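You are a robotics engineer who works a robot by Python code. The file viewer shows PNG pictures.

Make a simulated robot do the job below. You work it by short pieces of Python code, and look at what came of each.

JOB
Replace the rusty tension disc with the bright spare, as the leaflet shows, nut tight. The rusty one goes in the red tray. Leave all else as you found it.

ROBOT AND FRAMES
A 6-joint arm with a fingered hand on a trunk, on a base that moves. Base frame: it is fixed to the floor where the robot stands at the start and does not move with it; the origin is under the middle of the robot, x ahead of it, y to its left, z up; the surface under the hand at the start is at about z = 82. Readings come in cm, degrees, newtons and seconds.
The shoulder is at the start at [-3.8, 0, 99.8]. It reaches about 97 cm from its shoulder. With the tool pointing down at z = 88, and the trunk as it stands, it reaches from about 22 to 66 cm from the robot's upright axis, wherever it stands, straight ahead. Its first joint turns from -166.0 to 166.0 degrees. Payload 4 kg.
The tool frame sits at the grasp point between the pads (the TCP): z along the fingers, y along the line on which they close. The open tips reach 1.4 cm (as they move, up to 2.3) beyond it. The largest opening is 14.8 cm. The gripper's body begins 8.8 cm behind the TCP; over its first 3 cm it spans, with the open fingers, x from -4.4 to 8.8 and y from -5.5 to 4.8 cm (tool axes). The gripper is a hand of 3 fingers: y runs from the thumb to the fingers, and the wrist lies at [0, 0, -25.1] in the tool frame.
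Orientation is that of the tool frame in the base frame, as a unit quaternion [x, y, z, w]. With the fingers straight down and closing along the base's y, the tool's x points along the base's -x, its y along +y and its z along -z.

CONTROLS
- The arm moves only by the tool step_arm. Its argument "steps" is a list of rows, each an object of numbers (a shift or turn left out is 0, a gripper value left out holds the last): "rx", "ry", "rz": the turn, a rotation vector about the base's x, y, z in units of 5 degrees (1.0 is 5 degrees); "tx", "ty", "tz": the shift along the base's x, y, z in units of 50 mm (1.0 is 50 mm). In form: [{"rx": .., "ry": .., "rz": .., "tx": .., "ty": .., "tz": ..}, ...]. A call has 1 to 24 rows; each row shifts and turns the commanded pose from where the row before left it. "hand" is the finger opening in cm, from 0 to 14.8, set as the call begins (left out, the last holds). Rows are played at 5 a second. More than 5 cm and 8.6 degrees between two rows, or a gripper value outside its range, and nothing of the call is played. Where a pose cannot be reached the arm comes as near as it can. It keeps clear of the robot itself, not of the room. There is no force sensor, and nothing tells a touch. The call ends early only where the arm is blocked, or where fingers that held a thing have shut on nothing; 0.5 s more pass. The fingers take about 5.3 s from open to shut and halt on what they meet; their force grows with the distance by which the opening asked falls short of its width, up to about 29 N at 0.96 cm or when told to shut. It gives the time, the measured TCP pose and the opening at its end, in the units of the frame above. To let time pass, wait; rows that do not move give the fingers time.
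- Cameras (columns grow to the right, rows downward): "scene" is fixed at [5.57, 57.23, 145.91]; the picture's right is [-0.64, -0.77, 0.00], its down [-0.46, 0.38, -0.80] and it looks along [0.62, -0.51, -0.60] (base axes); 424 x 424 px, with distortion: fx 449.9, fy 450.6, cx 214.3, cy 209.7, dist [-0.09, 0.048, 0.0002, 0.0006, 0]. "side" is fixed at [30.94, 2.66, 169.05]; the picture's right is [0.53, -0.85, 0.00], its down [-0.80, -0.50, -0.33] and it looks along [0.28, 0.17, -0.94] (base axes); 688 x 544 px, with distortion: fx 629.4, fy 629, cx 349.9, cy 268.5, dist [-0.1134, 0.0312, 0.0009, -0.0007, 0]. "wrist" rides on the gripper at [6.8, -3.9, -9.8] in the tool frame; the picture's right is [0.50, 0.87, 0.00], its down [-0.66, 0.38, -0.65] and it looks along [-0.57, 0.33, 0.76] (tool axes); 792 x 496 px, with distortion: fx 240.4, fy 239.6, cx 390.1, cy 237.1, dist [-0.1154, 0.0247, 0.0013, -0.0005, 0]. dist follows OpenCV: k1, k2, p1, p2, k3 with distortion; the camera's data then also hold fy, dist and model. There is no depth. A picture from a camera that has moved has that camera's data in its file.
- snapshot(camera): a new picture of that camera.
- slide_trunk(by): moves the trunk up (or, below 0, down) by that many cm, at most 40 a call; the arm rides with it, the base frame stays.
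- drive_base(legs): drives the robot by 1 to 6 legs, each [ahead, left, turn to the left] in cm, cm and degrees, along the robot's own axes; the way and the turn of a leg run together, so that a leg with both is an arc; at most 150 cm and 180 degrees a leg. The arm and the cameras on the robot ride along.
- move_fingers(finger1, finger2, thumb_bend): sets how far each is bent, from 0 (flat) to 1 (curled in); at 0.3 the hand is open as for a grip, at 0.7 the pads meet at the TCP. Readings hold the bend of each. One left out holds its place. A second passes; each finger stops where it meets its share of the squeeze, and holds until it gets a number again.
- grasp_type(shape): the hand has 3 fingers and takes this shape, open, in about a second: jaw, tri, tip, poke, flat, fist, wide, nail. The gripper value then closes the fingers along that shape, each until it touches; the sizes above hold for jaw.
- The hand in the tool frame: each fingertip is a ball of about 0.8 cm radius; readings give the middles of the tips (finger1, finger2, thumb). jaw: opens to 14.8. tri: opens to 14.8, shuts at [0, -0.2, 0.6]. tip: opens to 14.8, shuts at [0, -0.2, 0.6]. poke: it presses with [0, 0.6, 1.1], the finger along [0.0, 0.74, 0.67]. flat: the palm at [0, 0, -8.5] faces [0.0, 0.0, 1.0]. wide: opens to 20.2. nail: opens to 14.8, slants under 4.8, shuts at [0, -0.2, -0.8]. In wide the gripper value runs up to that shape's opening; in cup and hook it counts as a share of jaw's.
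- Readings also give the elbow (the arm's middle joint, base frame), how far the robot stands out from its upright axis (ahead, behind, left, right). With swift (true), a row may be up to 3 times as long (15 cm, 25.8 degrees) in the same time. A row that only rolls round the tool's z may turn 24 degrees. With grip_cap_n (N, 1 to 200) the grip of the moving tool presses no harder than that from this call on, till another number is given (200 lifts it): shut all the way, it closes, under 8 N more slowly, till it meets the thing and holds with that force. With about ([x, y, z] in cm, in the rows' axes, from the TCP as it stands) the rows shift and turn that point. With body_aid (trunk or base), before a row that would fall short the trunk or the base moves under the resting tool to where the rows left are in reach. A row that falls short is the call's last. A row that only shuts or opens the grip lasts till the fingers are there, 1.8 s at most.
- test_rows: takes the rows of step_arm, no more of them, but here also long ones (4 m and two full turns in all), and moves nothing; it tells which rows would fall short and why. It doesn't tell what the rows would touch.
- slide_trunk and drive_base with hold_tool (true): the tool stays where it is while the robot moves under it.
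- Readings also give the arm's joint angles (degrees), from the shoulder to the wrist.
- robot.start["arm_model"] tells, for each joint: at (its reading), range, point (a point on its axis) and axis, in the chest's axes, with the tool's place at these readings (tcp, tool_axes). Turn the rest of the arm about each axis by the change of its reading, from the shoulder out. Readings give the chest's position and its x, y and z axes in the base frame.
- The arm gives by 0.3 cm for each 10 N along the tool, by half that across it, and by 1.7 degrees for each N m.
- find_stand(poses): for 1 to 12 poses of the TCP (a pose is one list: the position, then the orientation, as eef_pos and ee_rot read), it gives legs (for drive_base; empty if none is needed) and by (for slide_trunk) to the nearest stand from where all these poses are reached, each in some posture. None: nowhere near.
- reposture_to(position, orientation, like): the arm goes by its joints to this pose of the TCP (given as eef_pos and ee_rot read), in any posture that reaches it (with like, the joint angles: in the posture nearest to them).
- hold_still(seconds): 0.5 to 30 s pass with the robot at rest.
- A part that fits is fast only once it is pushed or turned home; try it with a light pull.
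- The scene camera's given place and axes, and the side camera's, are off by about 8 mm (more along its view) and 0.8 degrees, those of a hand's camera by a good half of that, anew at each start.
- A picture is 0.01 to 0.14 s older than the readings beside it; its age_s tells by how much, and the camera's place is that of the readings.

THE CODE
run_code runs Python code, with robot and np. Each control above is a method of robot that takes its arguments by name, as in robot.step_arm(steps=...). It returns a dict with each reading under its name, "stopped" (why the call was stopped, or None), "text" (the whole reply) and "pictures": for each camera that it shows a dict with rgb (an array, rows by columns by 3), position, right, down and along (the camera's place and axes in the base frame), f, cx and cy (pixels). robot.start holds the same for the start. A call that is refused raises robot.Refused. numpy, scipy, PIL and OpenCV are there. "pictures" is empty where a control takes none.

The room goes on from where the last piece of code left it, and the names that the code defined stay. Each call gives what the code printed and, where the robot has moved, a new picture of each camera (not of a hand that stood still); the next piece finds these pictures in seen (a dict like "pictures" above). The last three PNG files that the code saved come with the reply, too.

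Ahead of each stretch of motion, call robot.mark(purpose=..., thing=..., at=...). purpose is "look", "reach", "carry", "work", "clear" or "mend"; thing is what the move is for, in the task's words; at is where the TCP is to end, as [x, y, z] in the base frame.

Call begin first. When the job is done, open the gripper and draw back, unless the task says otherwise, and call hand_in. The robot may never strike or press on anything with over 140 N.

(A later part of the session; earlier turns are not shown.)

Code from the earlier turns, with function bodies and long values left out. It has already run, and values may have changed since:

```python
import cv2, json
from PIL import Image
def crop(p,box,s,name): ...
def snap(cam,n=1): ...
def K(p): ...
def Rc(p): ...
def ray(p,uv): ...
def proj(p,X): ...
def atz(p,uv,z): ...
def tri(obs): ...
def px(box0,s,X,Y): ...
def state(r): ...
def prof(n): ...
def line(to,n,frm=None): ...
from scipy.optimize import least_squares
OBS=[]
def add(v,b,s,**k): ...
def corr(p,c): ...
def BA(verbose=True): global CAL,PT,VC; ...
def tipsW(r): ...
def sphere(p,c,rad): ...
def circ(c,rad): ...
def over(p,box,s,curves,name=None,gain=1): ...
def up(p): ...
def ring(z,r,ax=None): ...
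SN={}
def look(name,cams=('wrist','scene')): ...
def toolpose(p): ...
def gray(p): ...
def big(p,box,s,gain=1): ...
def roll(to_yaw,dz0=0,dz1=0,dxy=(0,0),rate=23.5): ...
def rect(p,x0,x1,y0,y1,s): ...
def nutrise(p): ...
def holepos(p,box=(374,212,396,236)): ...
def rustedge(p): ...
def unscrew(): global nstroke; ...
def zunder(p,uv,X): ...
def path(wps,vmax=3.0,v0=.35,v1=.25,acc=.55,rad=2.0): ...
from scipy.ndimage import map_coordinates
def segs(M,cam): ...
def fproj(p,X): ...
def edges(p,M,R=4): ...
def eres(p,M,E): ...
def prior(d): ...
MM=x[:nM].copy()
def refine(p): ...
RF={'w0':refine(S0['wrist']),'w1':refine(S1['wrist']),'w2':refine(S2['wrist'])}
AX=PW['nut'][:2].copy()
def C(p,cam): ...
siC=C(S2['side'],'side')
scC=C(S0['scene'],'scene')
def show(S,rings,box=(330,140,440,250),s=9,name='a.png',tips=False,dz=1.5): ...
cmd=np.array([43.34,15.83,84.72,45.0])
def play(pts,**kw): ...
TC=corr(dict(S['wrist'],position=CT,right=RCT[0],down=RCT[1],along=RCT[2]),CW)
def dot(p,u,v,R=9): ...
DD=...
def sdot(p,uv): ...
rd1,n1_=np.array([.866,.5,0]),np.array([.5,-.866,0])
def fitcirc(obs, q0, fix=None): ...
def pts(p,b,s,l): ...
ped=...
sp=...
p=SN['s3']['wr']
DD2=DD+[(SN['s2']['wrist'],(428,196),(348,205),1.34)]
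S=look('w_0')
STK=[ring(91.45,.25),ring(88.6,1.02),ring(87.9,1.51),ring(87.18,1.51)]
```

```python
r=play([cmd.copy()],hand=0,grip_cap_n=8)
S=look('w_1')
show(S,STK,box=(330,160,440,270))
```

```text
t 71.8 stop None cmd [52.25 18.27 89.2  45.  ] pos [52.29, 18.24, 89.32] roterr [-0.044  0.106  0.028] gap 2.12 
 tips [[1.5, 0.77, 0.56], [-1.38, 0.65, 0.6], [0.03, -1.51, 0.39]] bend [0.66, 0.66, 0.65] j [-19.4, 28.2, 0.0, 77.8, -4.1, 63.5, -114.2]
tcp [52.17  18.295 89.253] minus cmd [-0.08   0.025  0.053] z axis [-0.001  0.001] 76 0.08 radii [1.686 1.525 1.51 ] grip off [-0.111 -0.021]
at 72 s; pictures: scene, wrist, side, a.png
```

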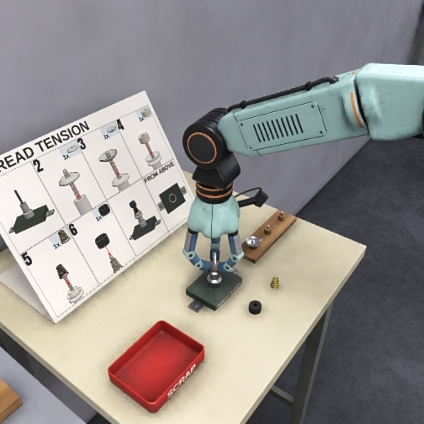

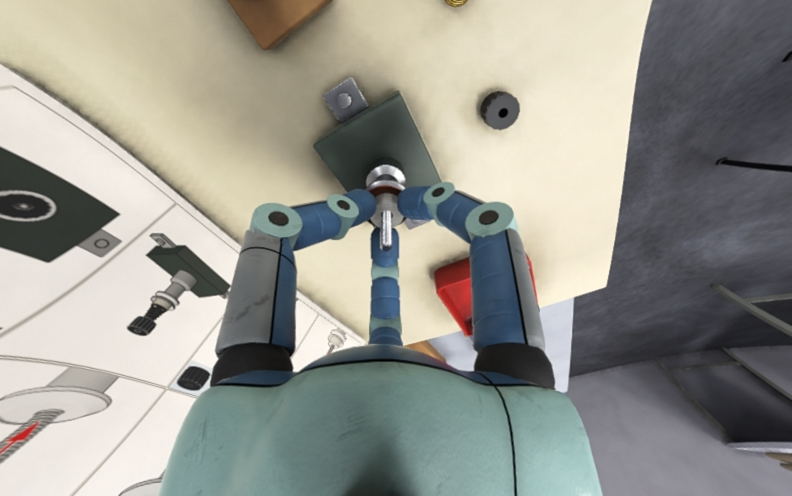

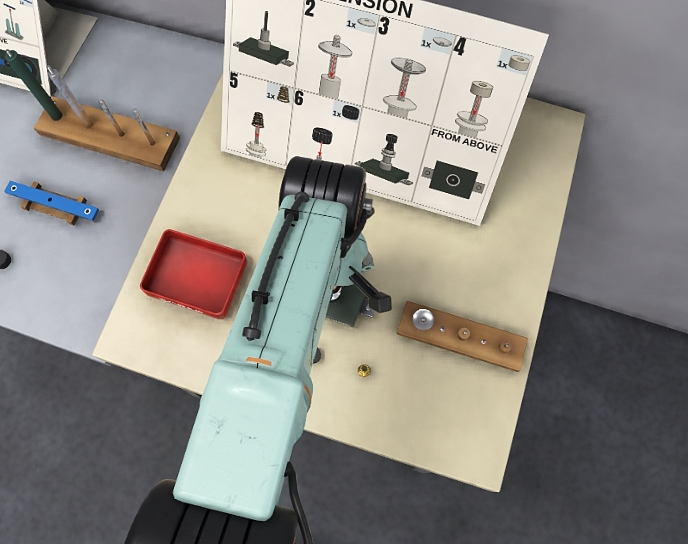

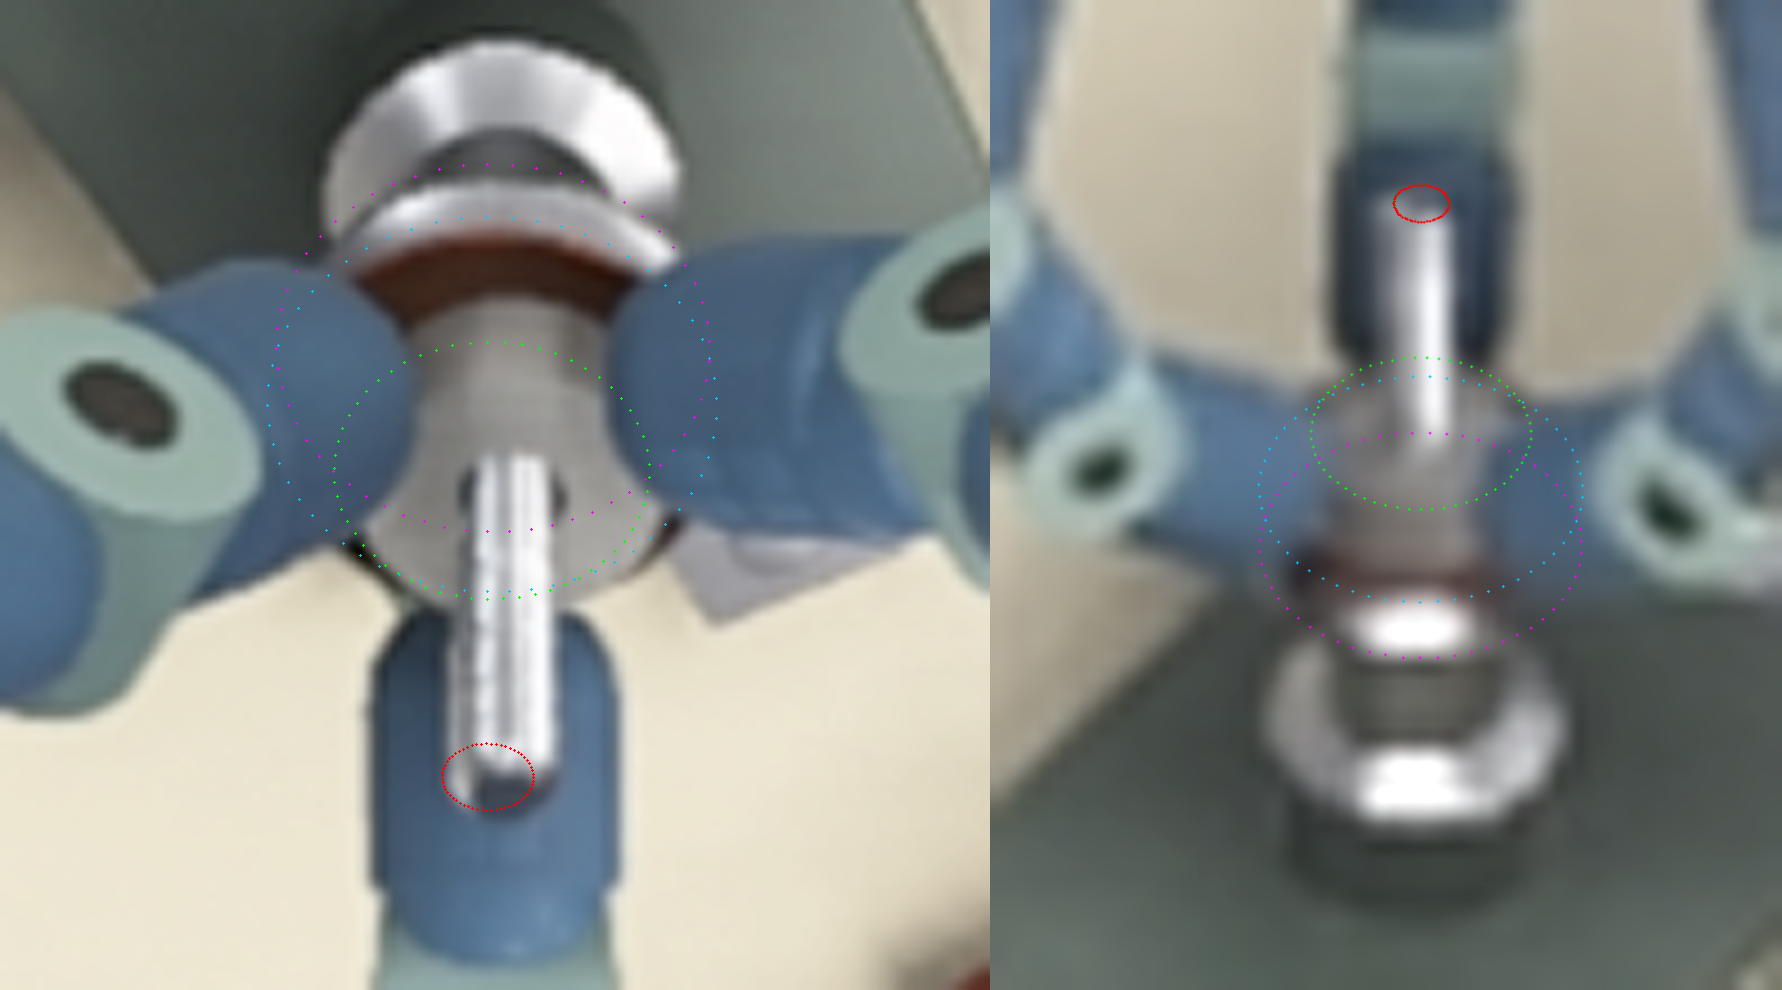

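```python
robot.mark(purpose='carry',thing='spacer',at=[56.88,-0.64,86.2])
r=play(line([52.25,18.27,92.3,45],6))
S=look('w_2')
show(S,STK,box=(330,150,440,260),dz=2.5)
def dbg(q,name):
    E=edges(q,MM,R=2.5); im=cv2.resize(q['rgb'],None,fx=2,fy=2,interpolation=cv2.INTER_CUBIC)
    X=segs(MM,q['position'])[1]; X=X[(X-q['position'])@q['along']>2]
    for u,v in fproj(q,X):
        if abs(u)<2000 and abs(v)<2000: cv2.circle(im,(int(2*u+1),int(2*v+1)),1,(255,0,0),-1)
    for e in E: cv2.circle(im,(int(2*e[1]+1),int(2*e[2]+1)),2,(0,255,0),-1)
    Image.fromarray(im).save(name)
dbg(SN['w_1']['wr'],'b.png')
```

```text
t 73.4 stop None cmd [52.25 18.27 92.3  45.  ] pos [52.26, 18.24, 92.45] roterr [0.018 0.256 0.028] gap 2.03 
 tips [[1.5, 0.77, 0.56], [-1.38, 0.65, 0.6], [0.03, -1.51, 0.39]] bend [0.66, 0.67, 0.65] j [-19.5, 26.4, 0.0, 75.5, -4.0, 67.5, -114.3]
tcp [52.194 18.124 92.264] minus cmd [-0.056 -0.146 -0.036] z axis [-0.003  0.004] 87 0.08 radii [1.686 1.525 1.51 ] grip off [-0.111 -0.021]
at 73 s; pictures: scene, wrist, side, a.png, b.png
```

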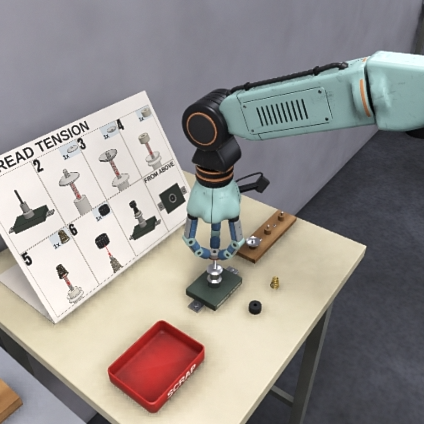

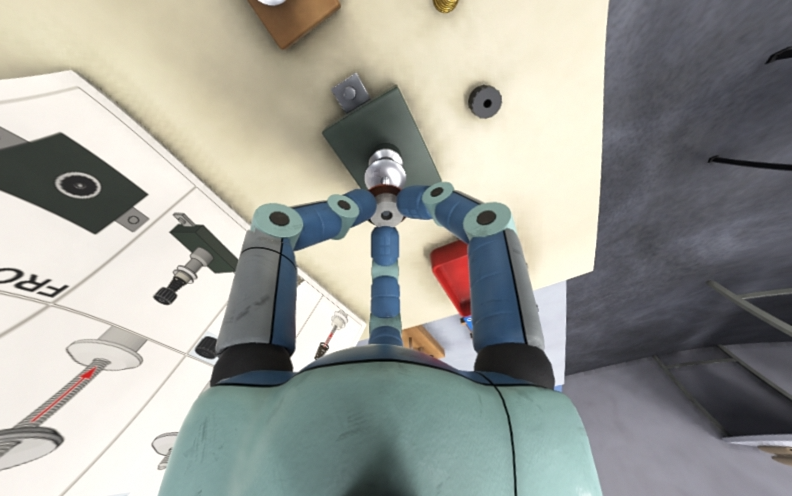

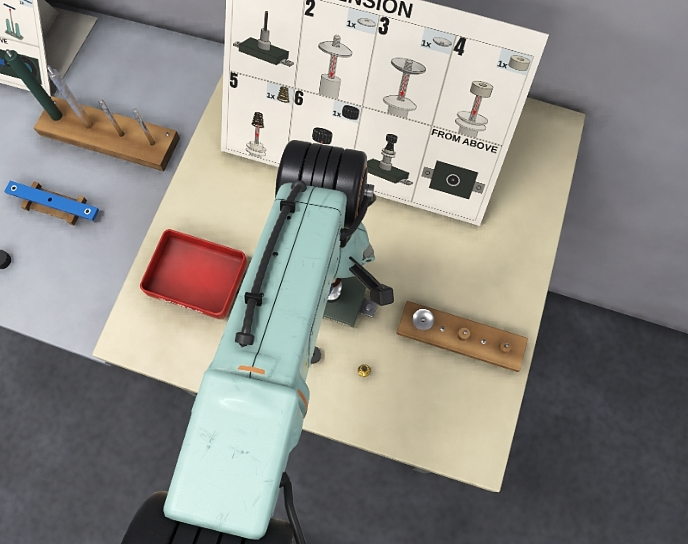

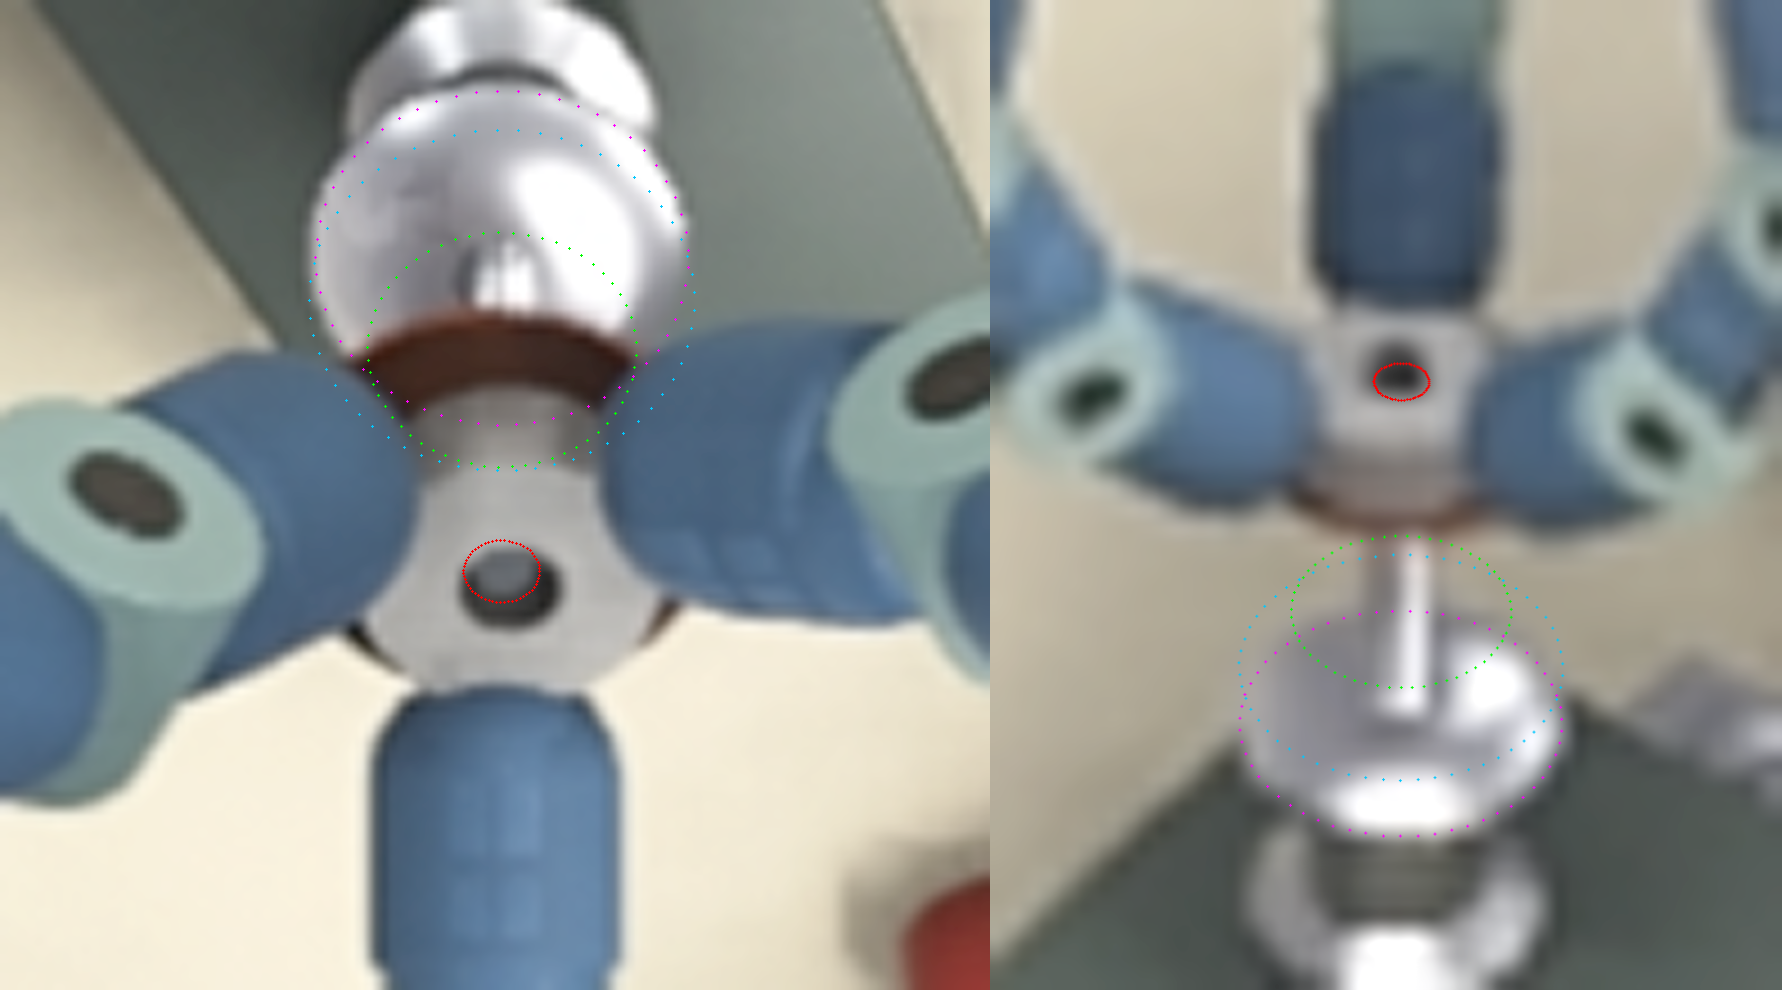

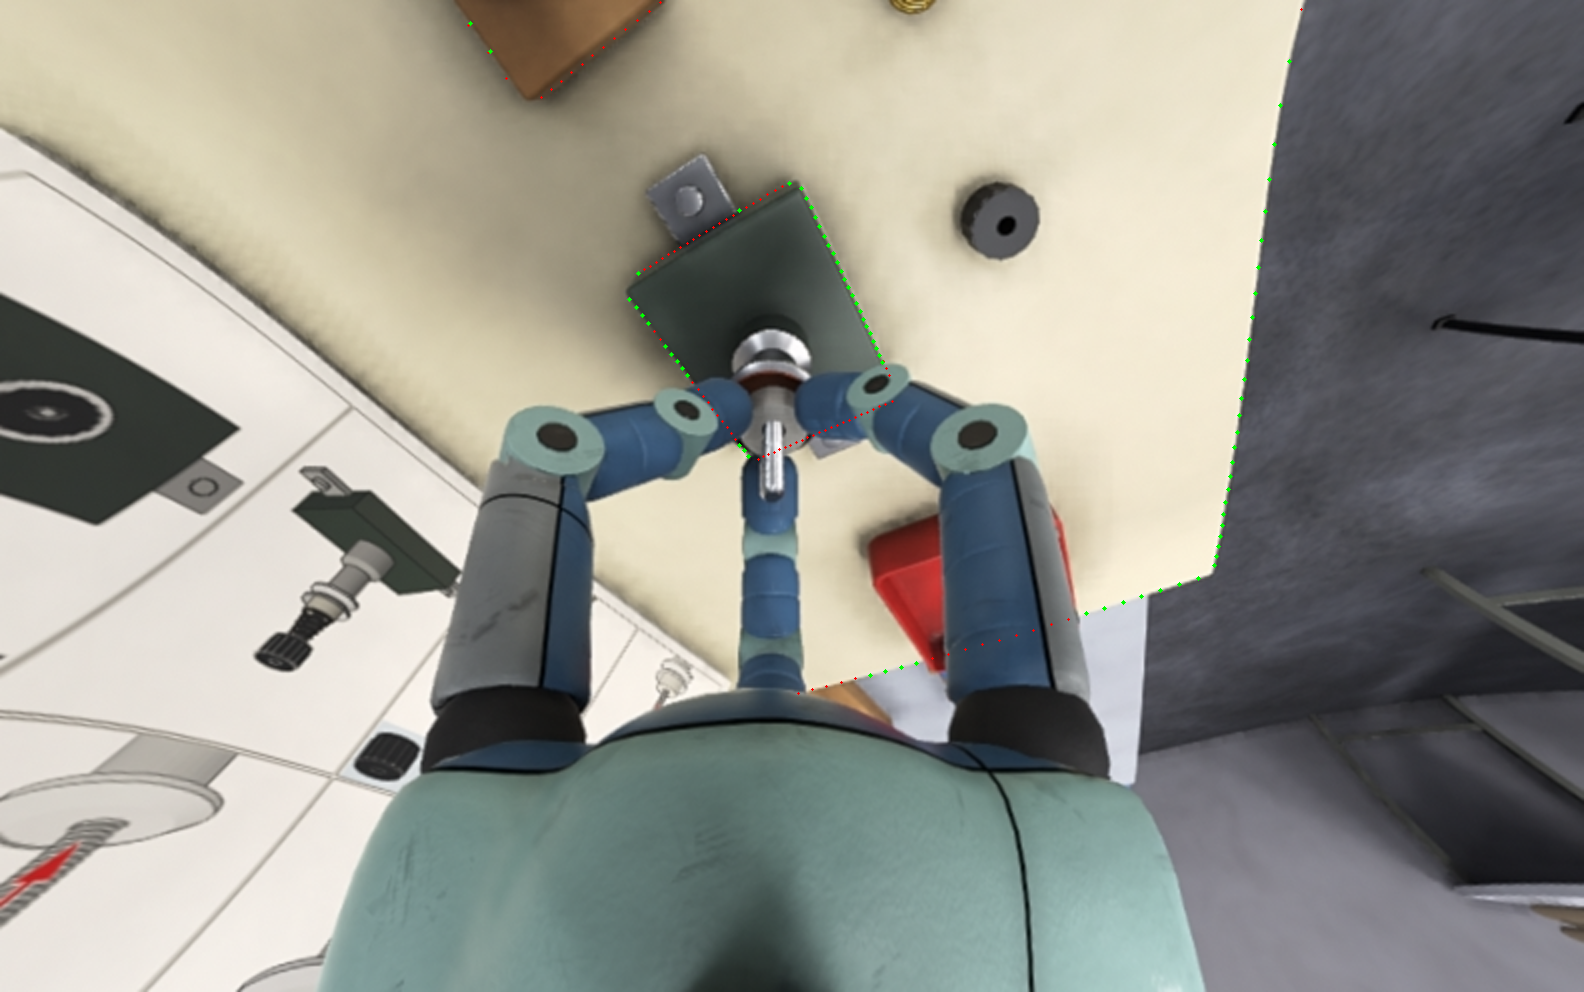

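```python
def edges(p,M,R=4):
    kind,X,N=segs(M,p['position']); uv=fproj(p,X); T=np.cross(N,[0,0,1]); tg=fproj(p,X+.05*T)-uv; tg/=np.linalg.norm(tg,axis=1)[:,None]
    n=np.c_[-tg[:,1],tg[:,0]]; n*=np.sign(((fproj(p,X+.05*N)-uv)*n).sum(1))[:,None]
    Hh,Ww=p['rgb'].shape[:2]; im=p['rgb'].astype(float); ts=np.arange(-R-4,R+4.01,.25); res=[]
    ok=((X-p['position'])@p['along']>2)&(uv[:,0]>8)&(uv[:,0]<Ww-8)&(uv[:,1]>7)&(uv[:,1]<Hh-10)
    for i in np.where(ok)[0]:
        pr=0
        for o in (-1.5,-.5,.5,1.5):
            q=uv[i]+np.outer(ts,n[i])+o*tg[i]; pr=pr+np.array([map_coordinates(im[...,c],[q[:,1],q[:,0]],order=1,mode='nearest') for c in range(3)]).T/4
        g=pr[:,1]; d=np.zeros_like(g); d[3:-3]=g[6:]-g[:-6]; d[:16]=0; d[-16:]=0; j=d.argmax()
        if d[j]<10 or j<=16 or j>=len(d)-17: continue
        ci,co=pr[j-11],pr[j+11]
        if not(co[0]>co[2]*1.1 and .96<co[0]/co[1]<1.25): continue
        if kind[i]=='p' and not(ci[1]*1.12>=ci[0] and ci[1]>=ci[2]-1 and ci[1]<150 and ci[1]-ci[0]<16): continue
        if kind[i]=='b' and not ci[0]>1.22*ci[1]: continue
        if kind[i]=='t' and not(ci[2]>=ci[0] and ci[2]<1.3*ci[0] and ci[2]>ci[1]+2): continue
        w=np.clip(d[j-4:j+5]-.5*d[j],0,None); t=(w*ts[j-4:j+5]).sum()/w.sum()
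        res.append((i,*(uv[i]+t*n[i]),*n[i]))
    return np.array(res).reshape(-1,5)
for k in ['s1','s2','s3','sp','sp2','w_0','w_1','w_2']:
    S_=SN[k]; q=S_['wr']=refine(S_['wrist']); print(k,q['tcp'],'-cmd',q['tcp']-S_['cmd'][:3],q['Rt'].apply([0,0,1])[:2],q['ne'],round(q['rms'],2),toolpose(S_['wrist'])[0])
dbg(SN['w_1']['wr'],'b.png')
Image.fromarray(np.hstack([over(SN[k]['wr'],(355,150,415,260),8,STK) for k in ('s3','w_0','w_1','w_2')])).save('a.png')
```

```text
s1 [52.161 18.019 90.406] -cmd [-0.029 -0.181  0.056] [-0.003  0.003] 86 0.08 [52.338 18.192 90.219]
s2 [52.149 18.029 90.355] -cmd [-0.041 -0.171  0.005] [-0.003  0.004] 89 0.09 [52.31  18.191 90.249]
s3 [52.126 18.081 93.798] -cmd [-0.044 -0.119 -0.102] [-0.003  0.003] 110 0.16 [52.264 18.096 93.889]
sp [45.416  8.506 83.654] -cmd [-0.084  0.006  0.034] [-0.005 -0.   ] 104 0.09 [45.254  8.507 83.51 ]
sp2 [45.421  8.537 83.512] -cmd [-0.079  0.037 -0.108] [-0.005 -0.   ] 97 0.07 [45.26   8.551 83.466]
w_0 [52.252 18.069 89.171] -cmd [ 0.002 -0.201 -0.029] [-0.003  0.003] 84 0.1 [52.315 18.147 89.   ]
w_1 [52.229 18.073 89.256] -cmd [-0.021 -0.197  0.056] [-0.001  0.003] 87 0.1 [52.315 18.204 89.336]
w_2 [52.2   18.09  92.273] -cmd [-0.05  -0.18  -0.027] [-0.003  0.004] 98 0.11 [52.226 18.102 92.152]
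at 73 s; pictures: b.png, a.png
```

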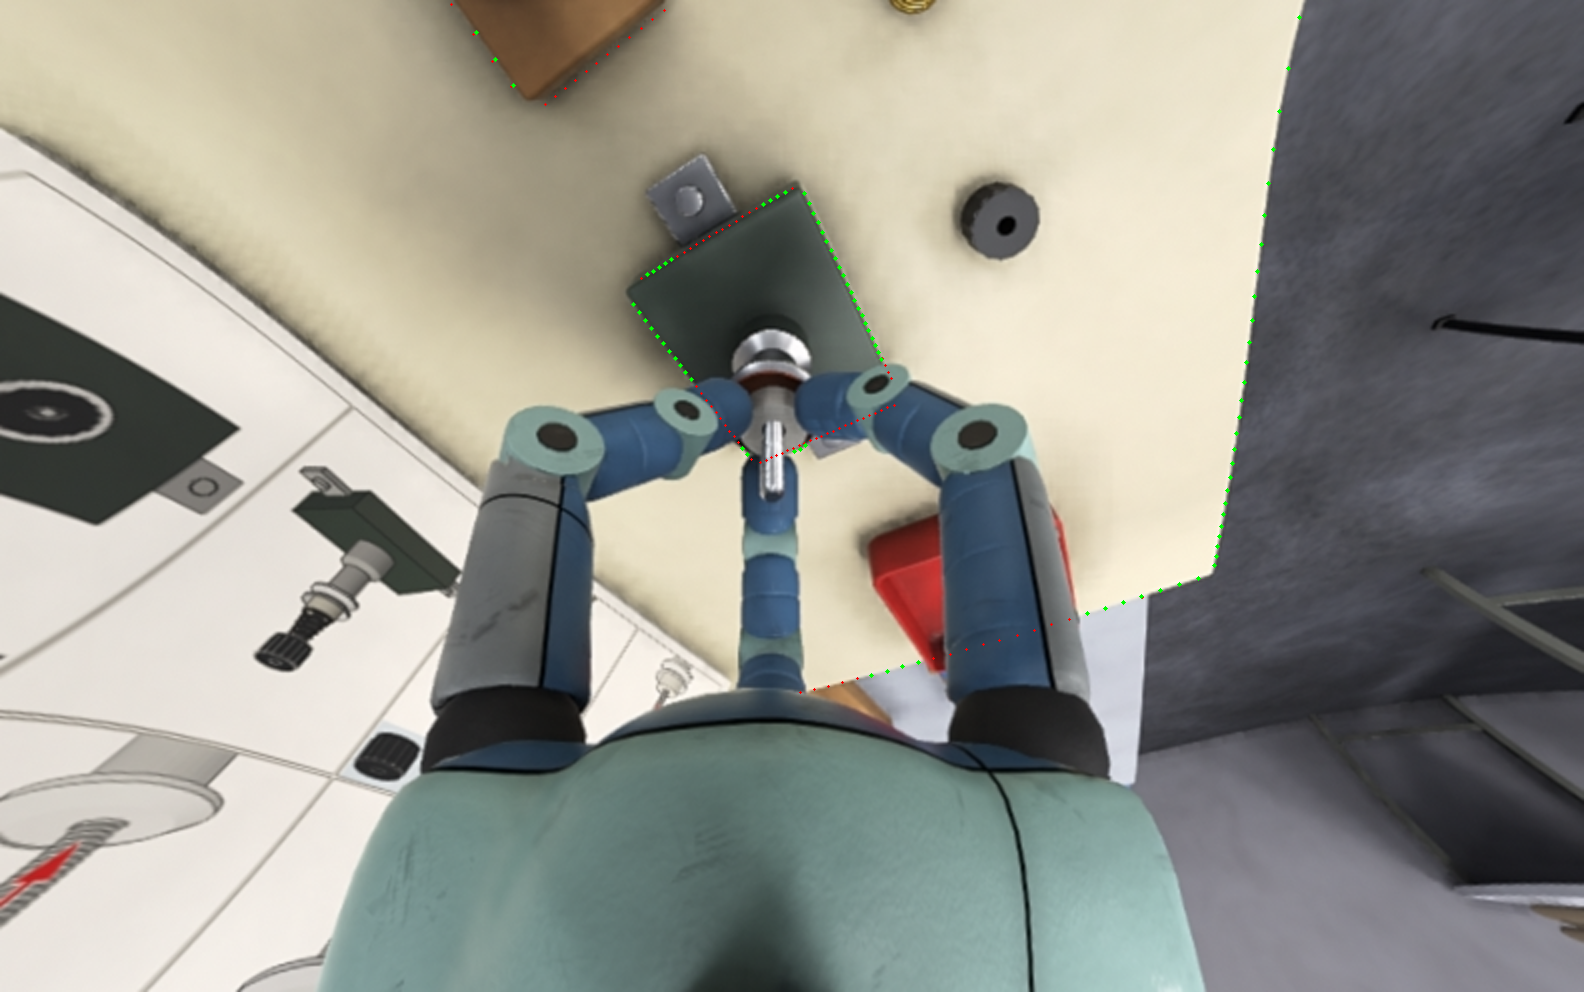

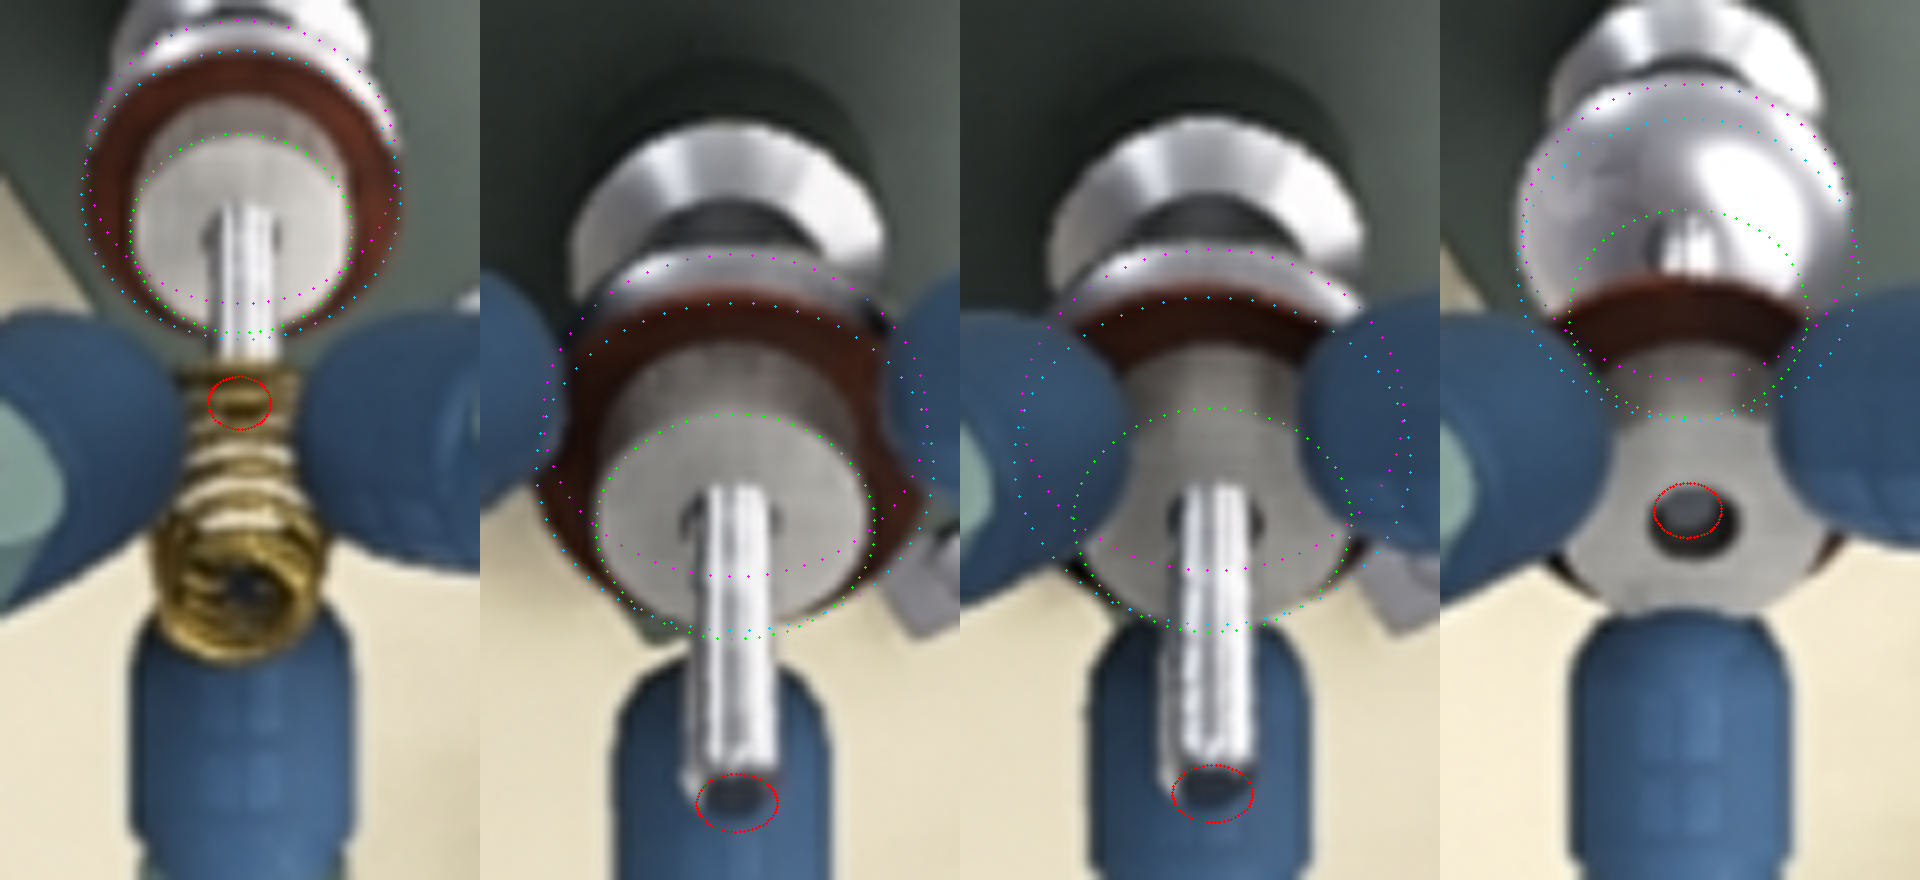

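```python
PEG2=np.array([56.88,-0.63]); PEG1=np.array([55.44,5.16])
robot.mark(purpose='carry',thing='spacer with the rusty disc',at=[56.9,-0.65,86.15])
r=play(path([[52.25,18.27,95.6,45],[56.93,-0.66,92.5,45],[56.93,-0.66,89.9,45]],vmax=2.2,v1=.4))
S=look('w_3')
PG2=[ring(85.17,.17,PEG2),ring(84.42,.25,PEG2),ring(84.42,.79,PEG2)]
show(S,PG2,box=(330,140,440,250),dz=3)
```

```text
t 76.9 stop None cmd [56.93 -0.66 89.9  45.  ] pos [56.92, -0.57, 89.95] roterr [0.018 0.256 0.028] gap 2.03 
 tips [[1.5, 0.77, 0.56], [-1.32, 0.67, 0.52], [0.03, -1.51, 0.39]] bend [0.66, 0.67, 0.65] j [0.6, 30.2, 0.0, 71.9, 0.1, 66.8, -135.7]
tcp [57.021 -0.525 89.969] minus cmd [0.091 0.135 0.069] z axis [-0.001 -0.   ] 122 0.1 radii [1.686 1.48  1.51 ] grip off [-0.118 -0.05 ]
at 77 s; pictures: scene, wrist, side, a.png
```

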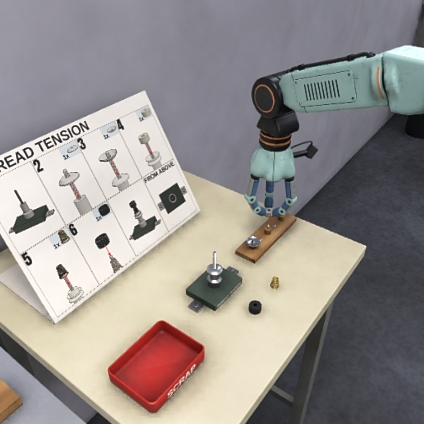

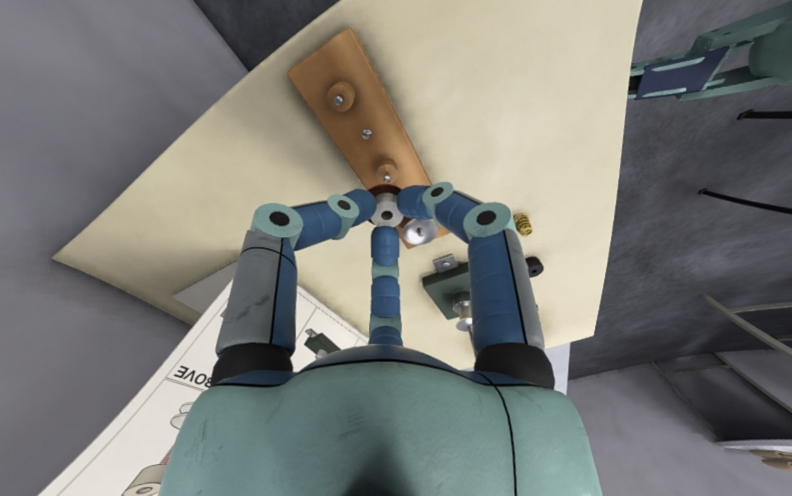

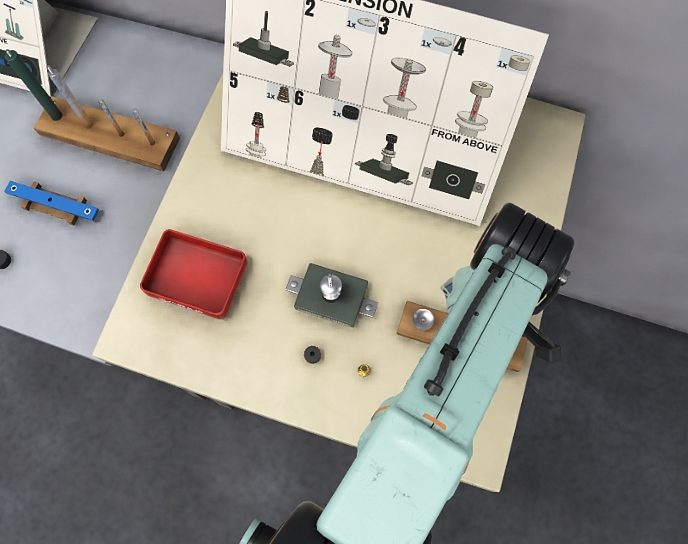

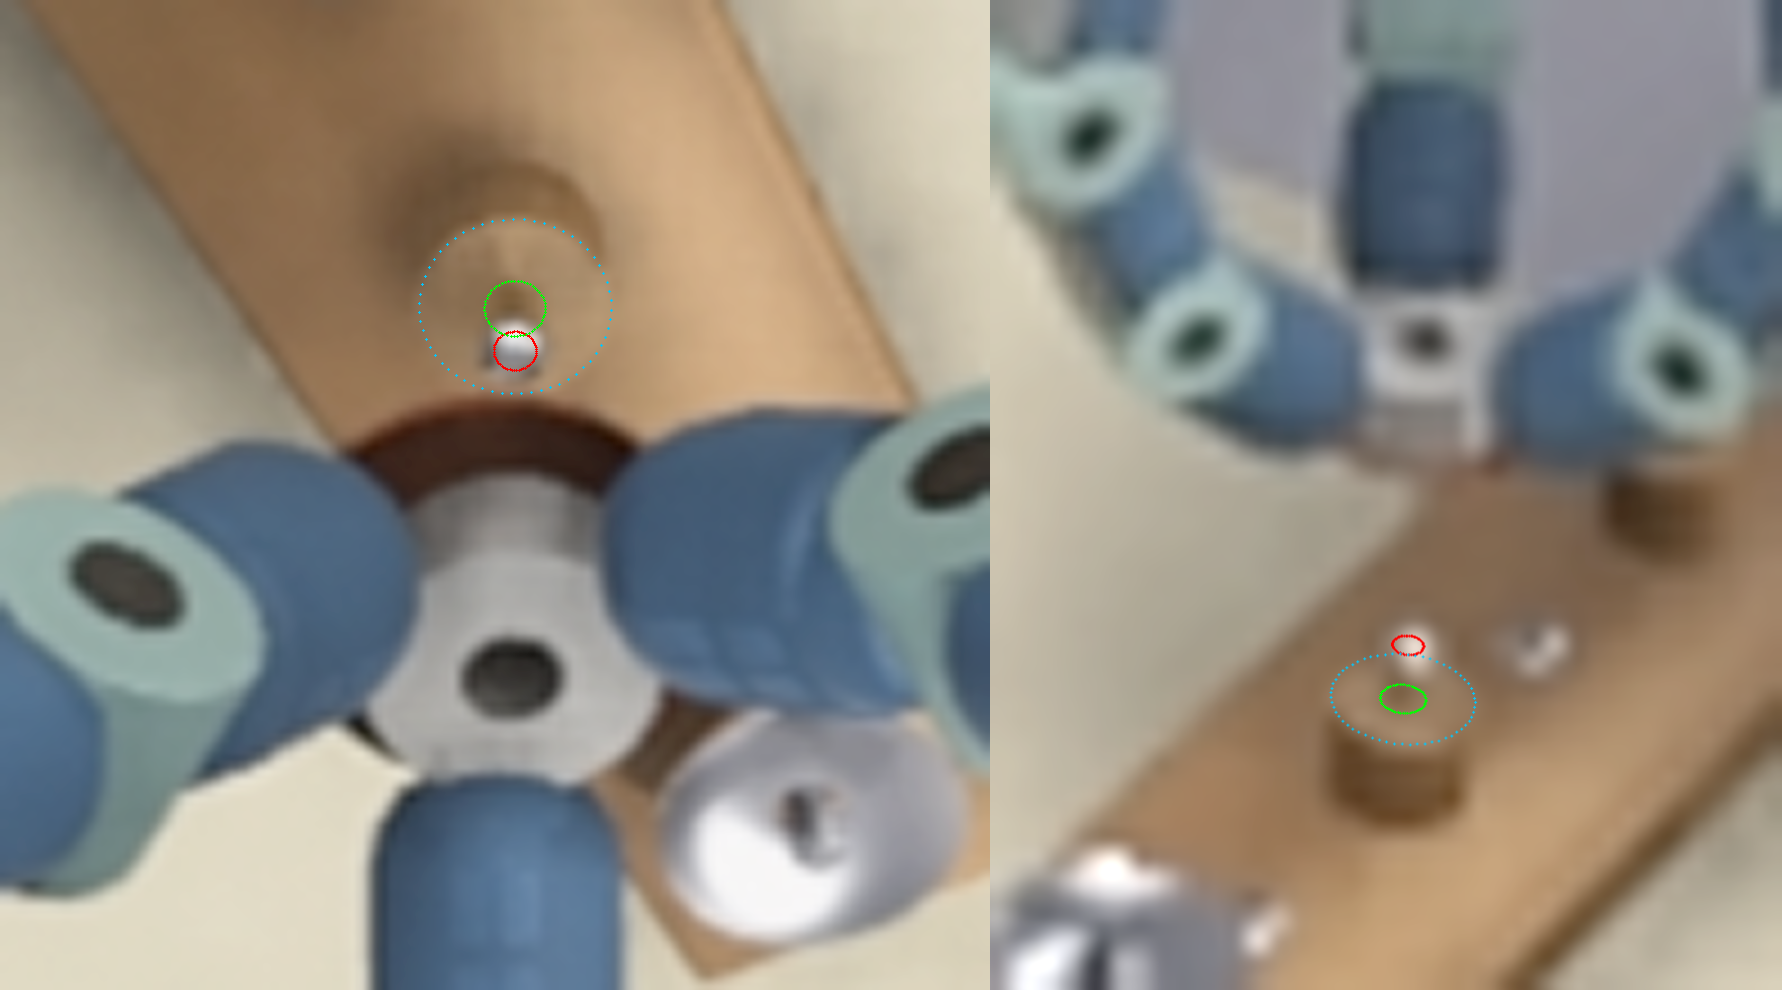

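```python
def spx(S,X,Y,dz,H=990):
    u,v=proj(S['sc'],S['wr']['tcp']-[0,0,dz])[0].astype(int); return px((u-20,v-25),H/50,X-H,Y)
uw=px((330,140),9,513,677); us=sdot(S['scene'],spx(S,1428,342,3))
X,e=tri([(S['wr'],uw),(S['sc'],us)]); print('tri',X,e,X-S['wr']['tcp'])
print('by height',atz(S['wr'],uw,S['wr']['tcp'][2]-.65),'pin',atz(S['wr'],px((330,140),9,514,352),85.15))
print('pin tri',tri([(S['wr'],px((330,140),9,514,352)),(S['sc'],spx(S,1410,648,3))]))
S_=SN['w_2']; uw2=px((330,150),9,511,587); X,e=tri([(S_['wr'],uw2),(S_['sc'],sdot(S_['scene'],spx(S_,1398,372,2.5)))]); print('on post',X,e,X-S_['wr']['tcp'],atz(S_['wr'],uw2,S_['wr']['tcp'][2]-.65))
```

```text
tri [56.917 -0.493 89.401] [0.02006954605199521, 0.020069546051995686] [-0.104  0.032 -0.568]
by height [56.951 -0.422 89.319] pin [56.894 -0.61  85.15 ]
pin tri (array([56.869, -0.63 , 85.161]), [0.026035649144601037, 0.02603564914461581])
on post [52.172 18.236 91.587] [0.026076941032888663, 0.02607694103288943] [-0.028  0.146 -0.687] [52.142 18.192 91.623]
at 77 s; pictures: none, as the robot has not moved
```

```python
r=play([[56.88,-.82,89.4,45],[56.88,-.82,88.5,45],[56.88,-.82,87.6,45],[56.88,-.82,87.1,45]])
S=look('w_4')
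z=S['wr']['tcp'][2]-.65
show(S,PG2+[ring(z,.34,PEG2)],box=(330,140,440,250),dz=1.5)
print(atz(S['wr'],uw,z))
```

```text
t 78.2 stop None cmd [56.88 -0.82 87.1  45.  ] pos [56.81, -0.7, 87.19] roterr [0.018 0.256 0.028] gap 2.03 
 tips [[1.5, 0.77, 0.56], [-1.32, 0.67, 0.52], [0.03, -1.51, 0.39]] bend [0.66, 0.67, 0.65] j [0.7, 31.3, 0.0, 74.7, 0.2, 62.8, -135.9]
tcp [56.765 -0.668 87.126] minus cmd [-0.115  0.152  0.026] z axis [-0. -0.] 116 0.08 radii [1.686 1.48  1.51 ] grip off [-0.118 -0.05 ]
[56.695 -0.566 86.476]
at 78 s; pictures: scene, wrist, side, a.png
```

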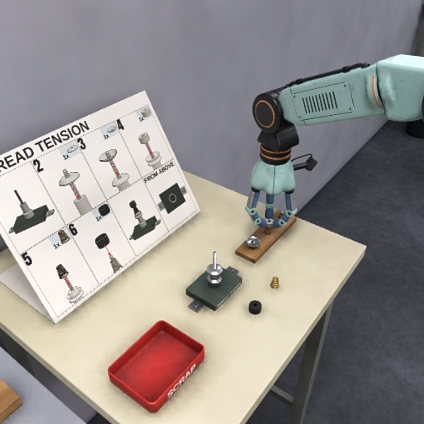

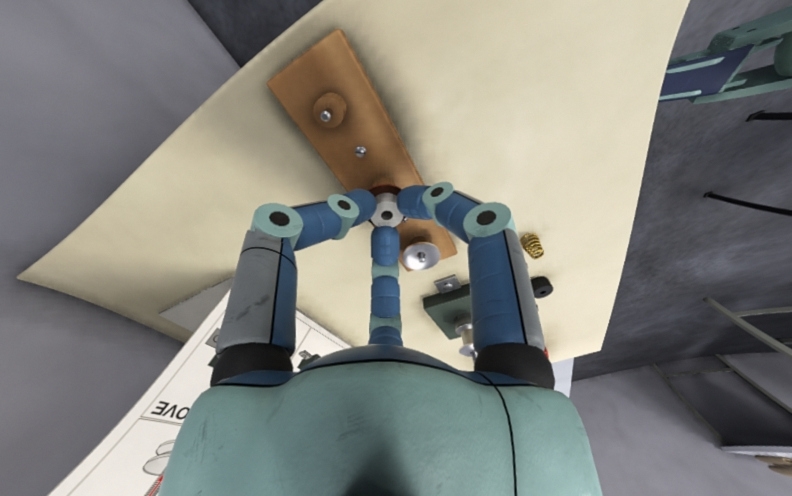

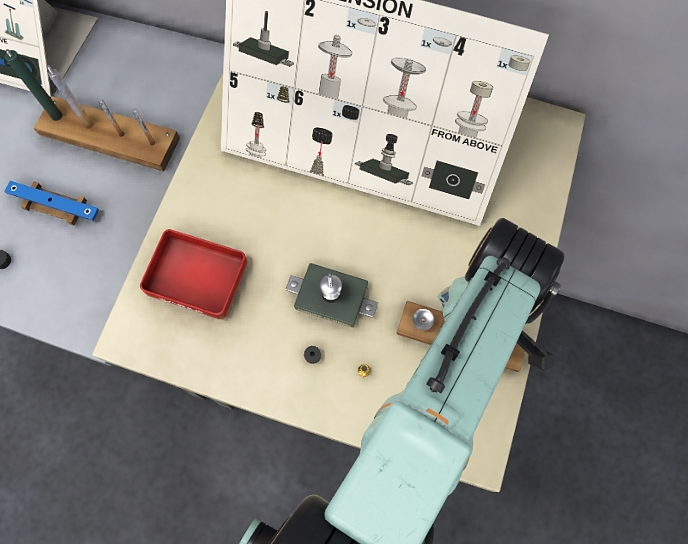

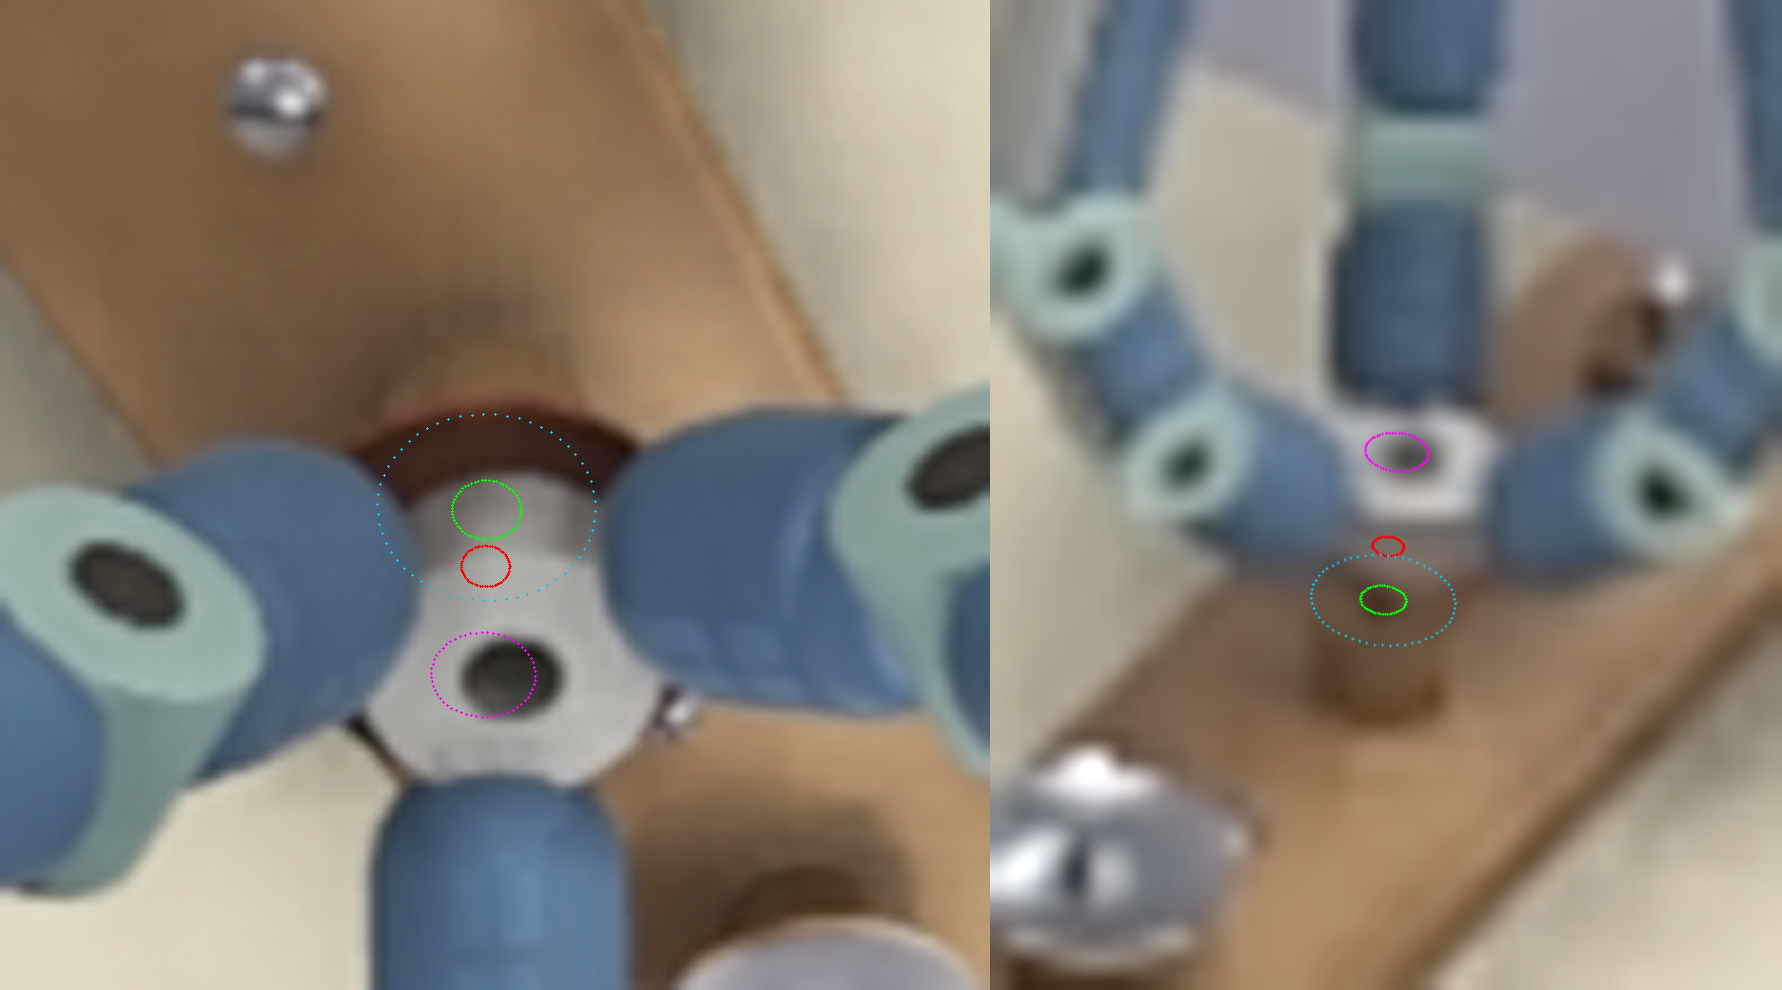

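```python
r=play([[57.06,-.86,86.97,45]]*2)
S=look('w_5')
z=S['wr']['tcp'][2]-.65
show(S,PG2+[ring(z,.34,PEG2)],box=(330,140,440,250),dz=1.5)
print(atz(S['wr'],uw,z))
```

```text
t 78.7 stop None cmd [57.06 -0.86 86.97 45.  ] pos [57.13, -0.84, 87.04] roterr [0.018 0.256 0.028] gap 2.03 
 tips [[1.5, 0.77, 0.56], [-1.32, 0.67, 0.52], [0.03, -1.51, 0.39]] bend [0.66, 0.67, 0.65] j [0.8, 31.8, 0.0, 74.0, 0.2, 63.0, -135.9]
tcp [56.937 -0.724 87.027] minus cmd [-0.123  0.136  0.057] z axis [ 0. -0.] 117 0.07 radii [1.686 1.48  1.51 ] grip off [-0.118 -0.05 ]
[56.867 -0.622 86.377]
at 79 s; pictures: scene, wrist, side, a.png
```

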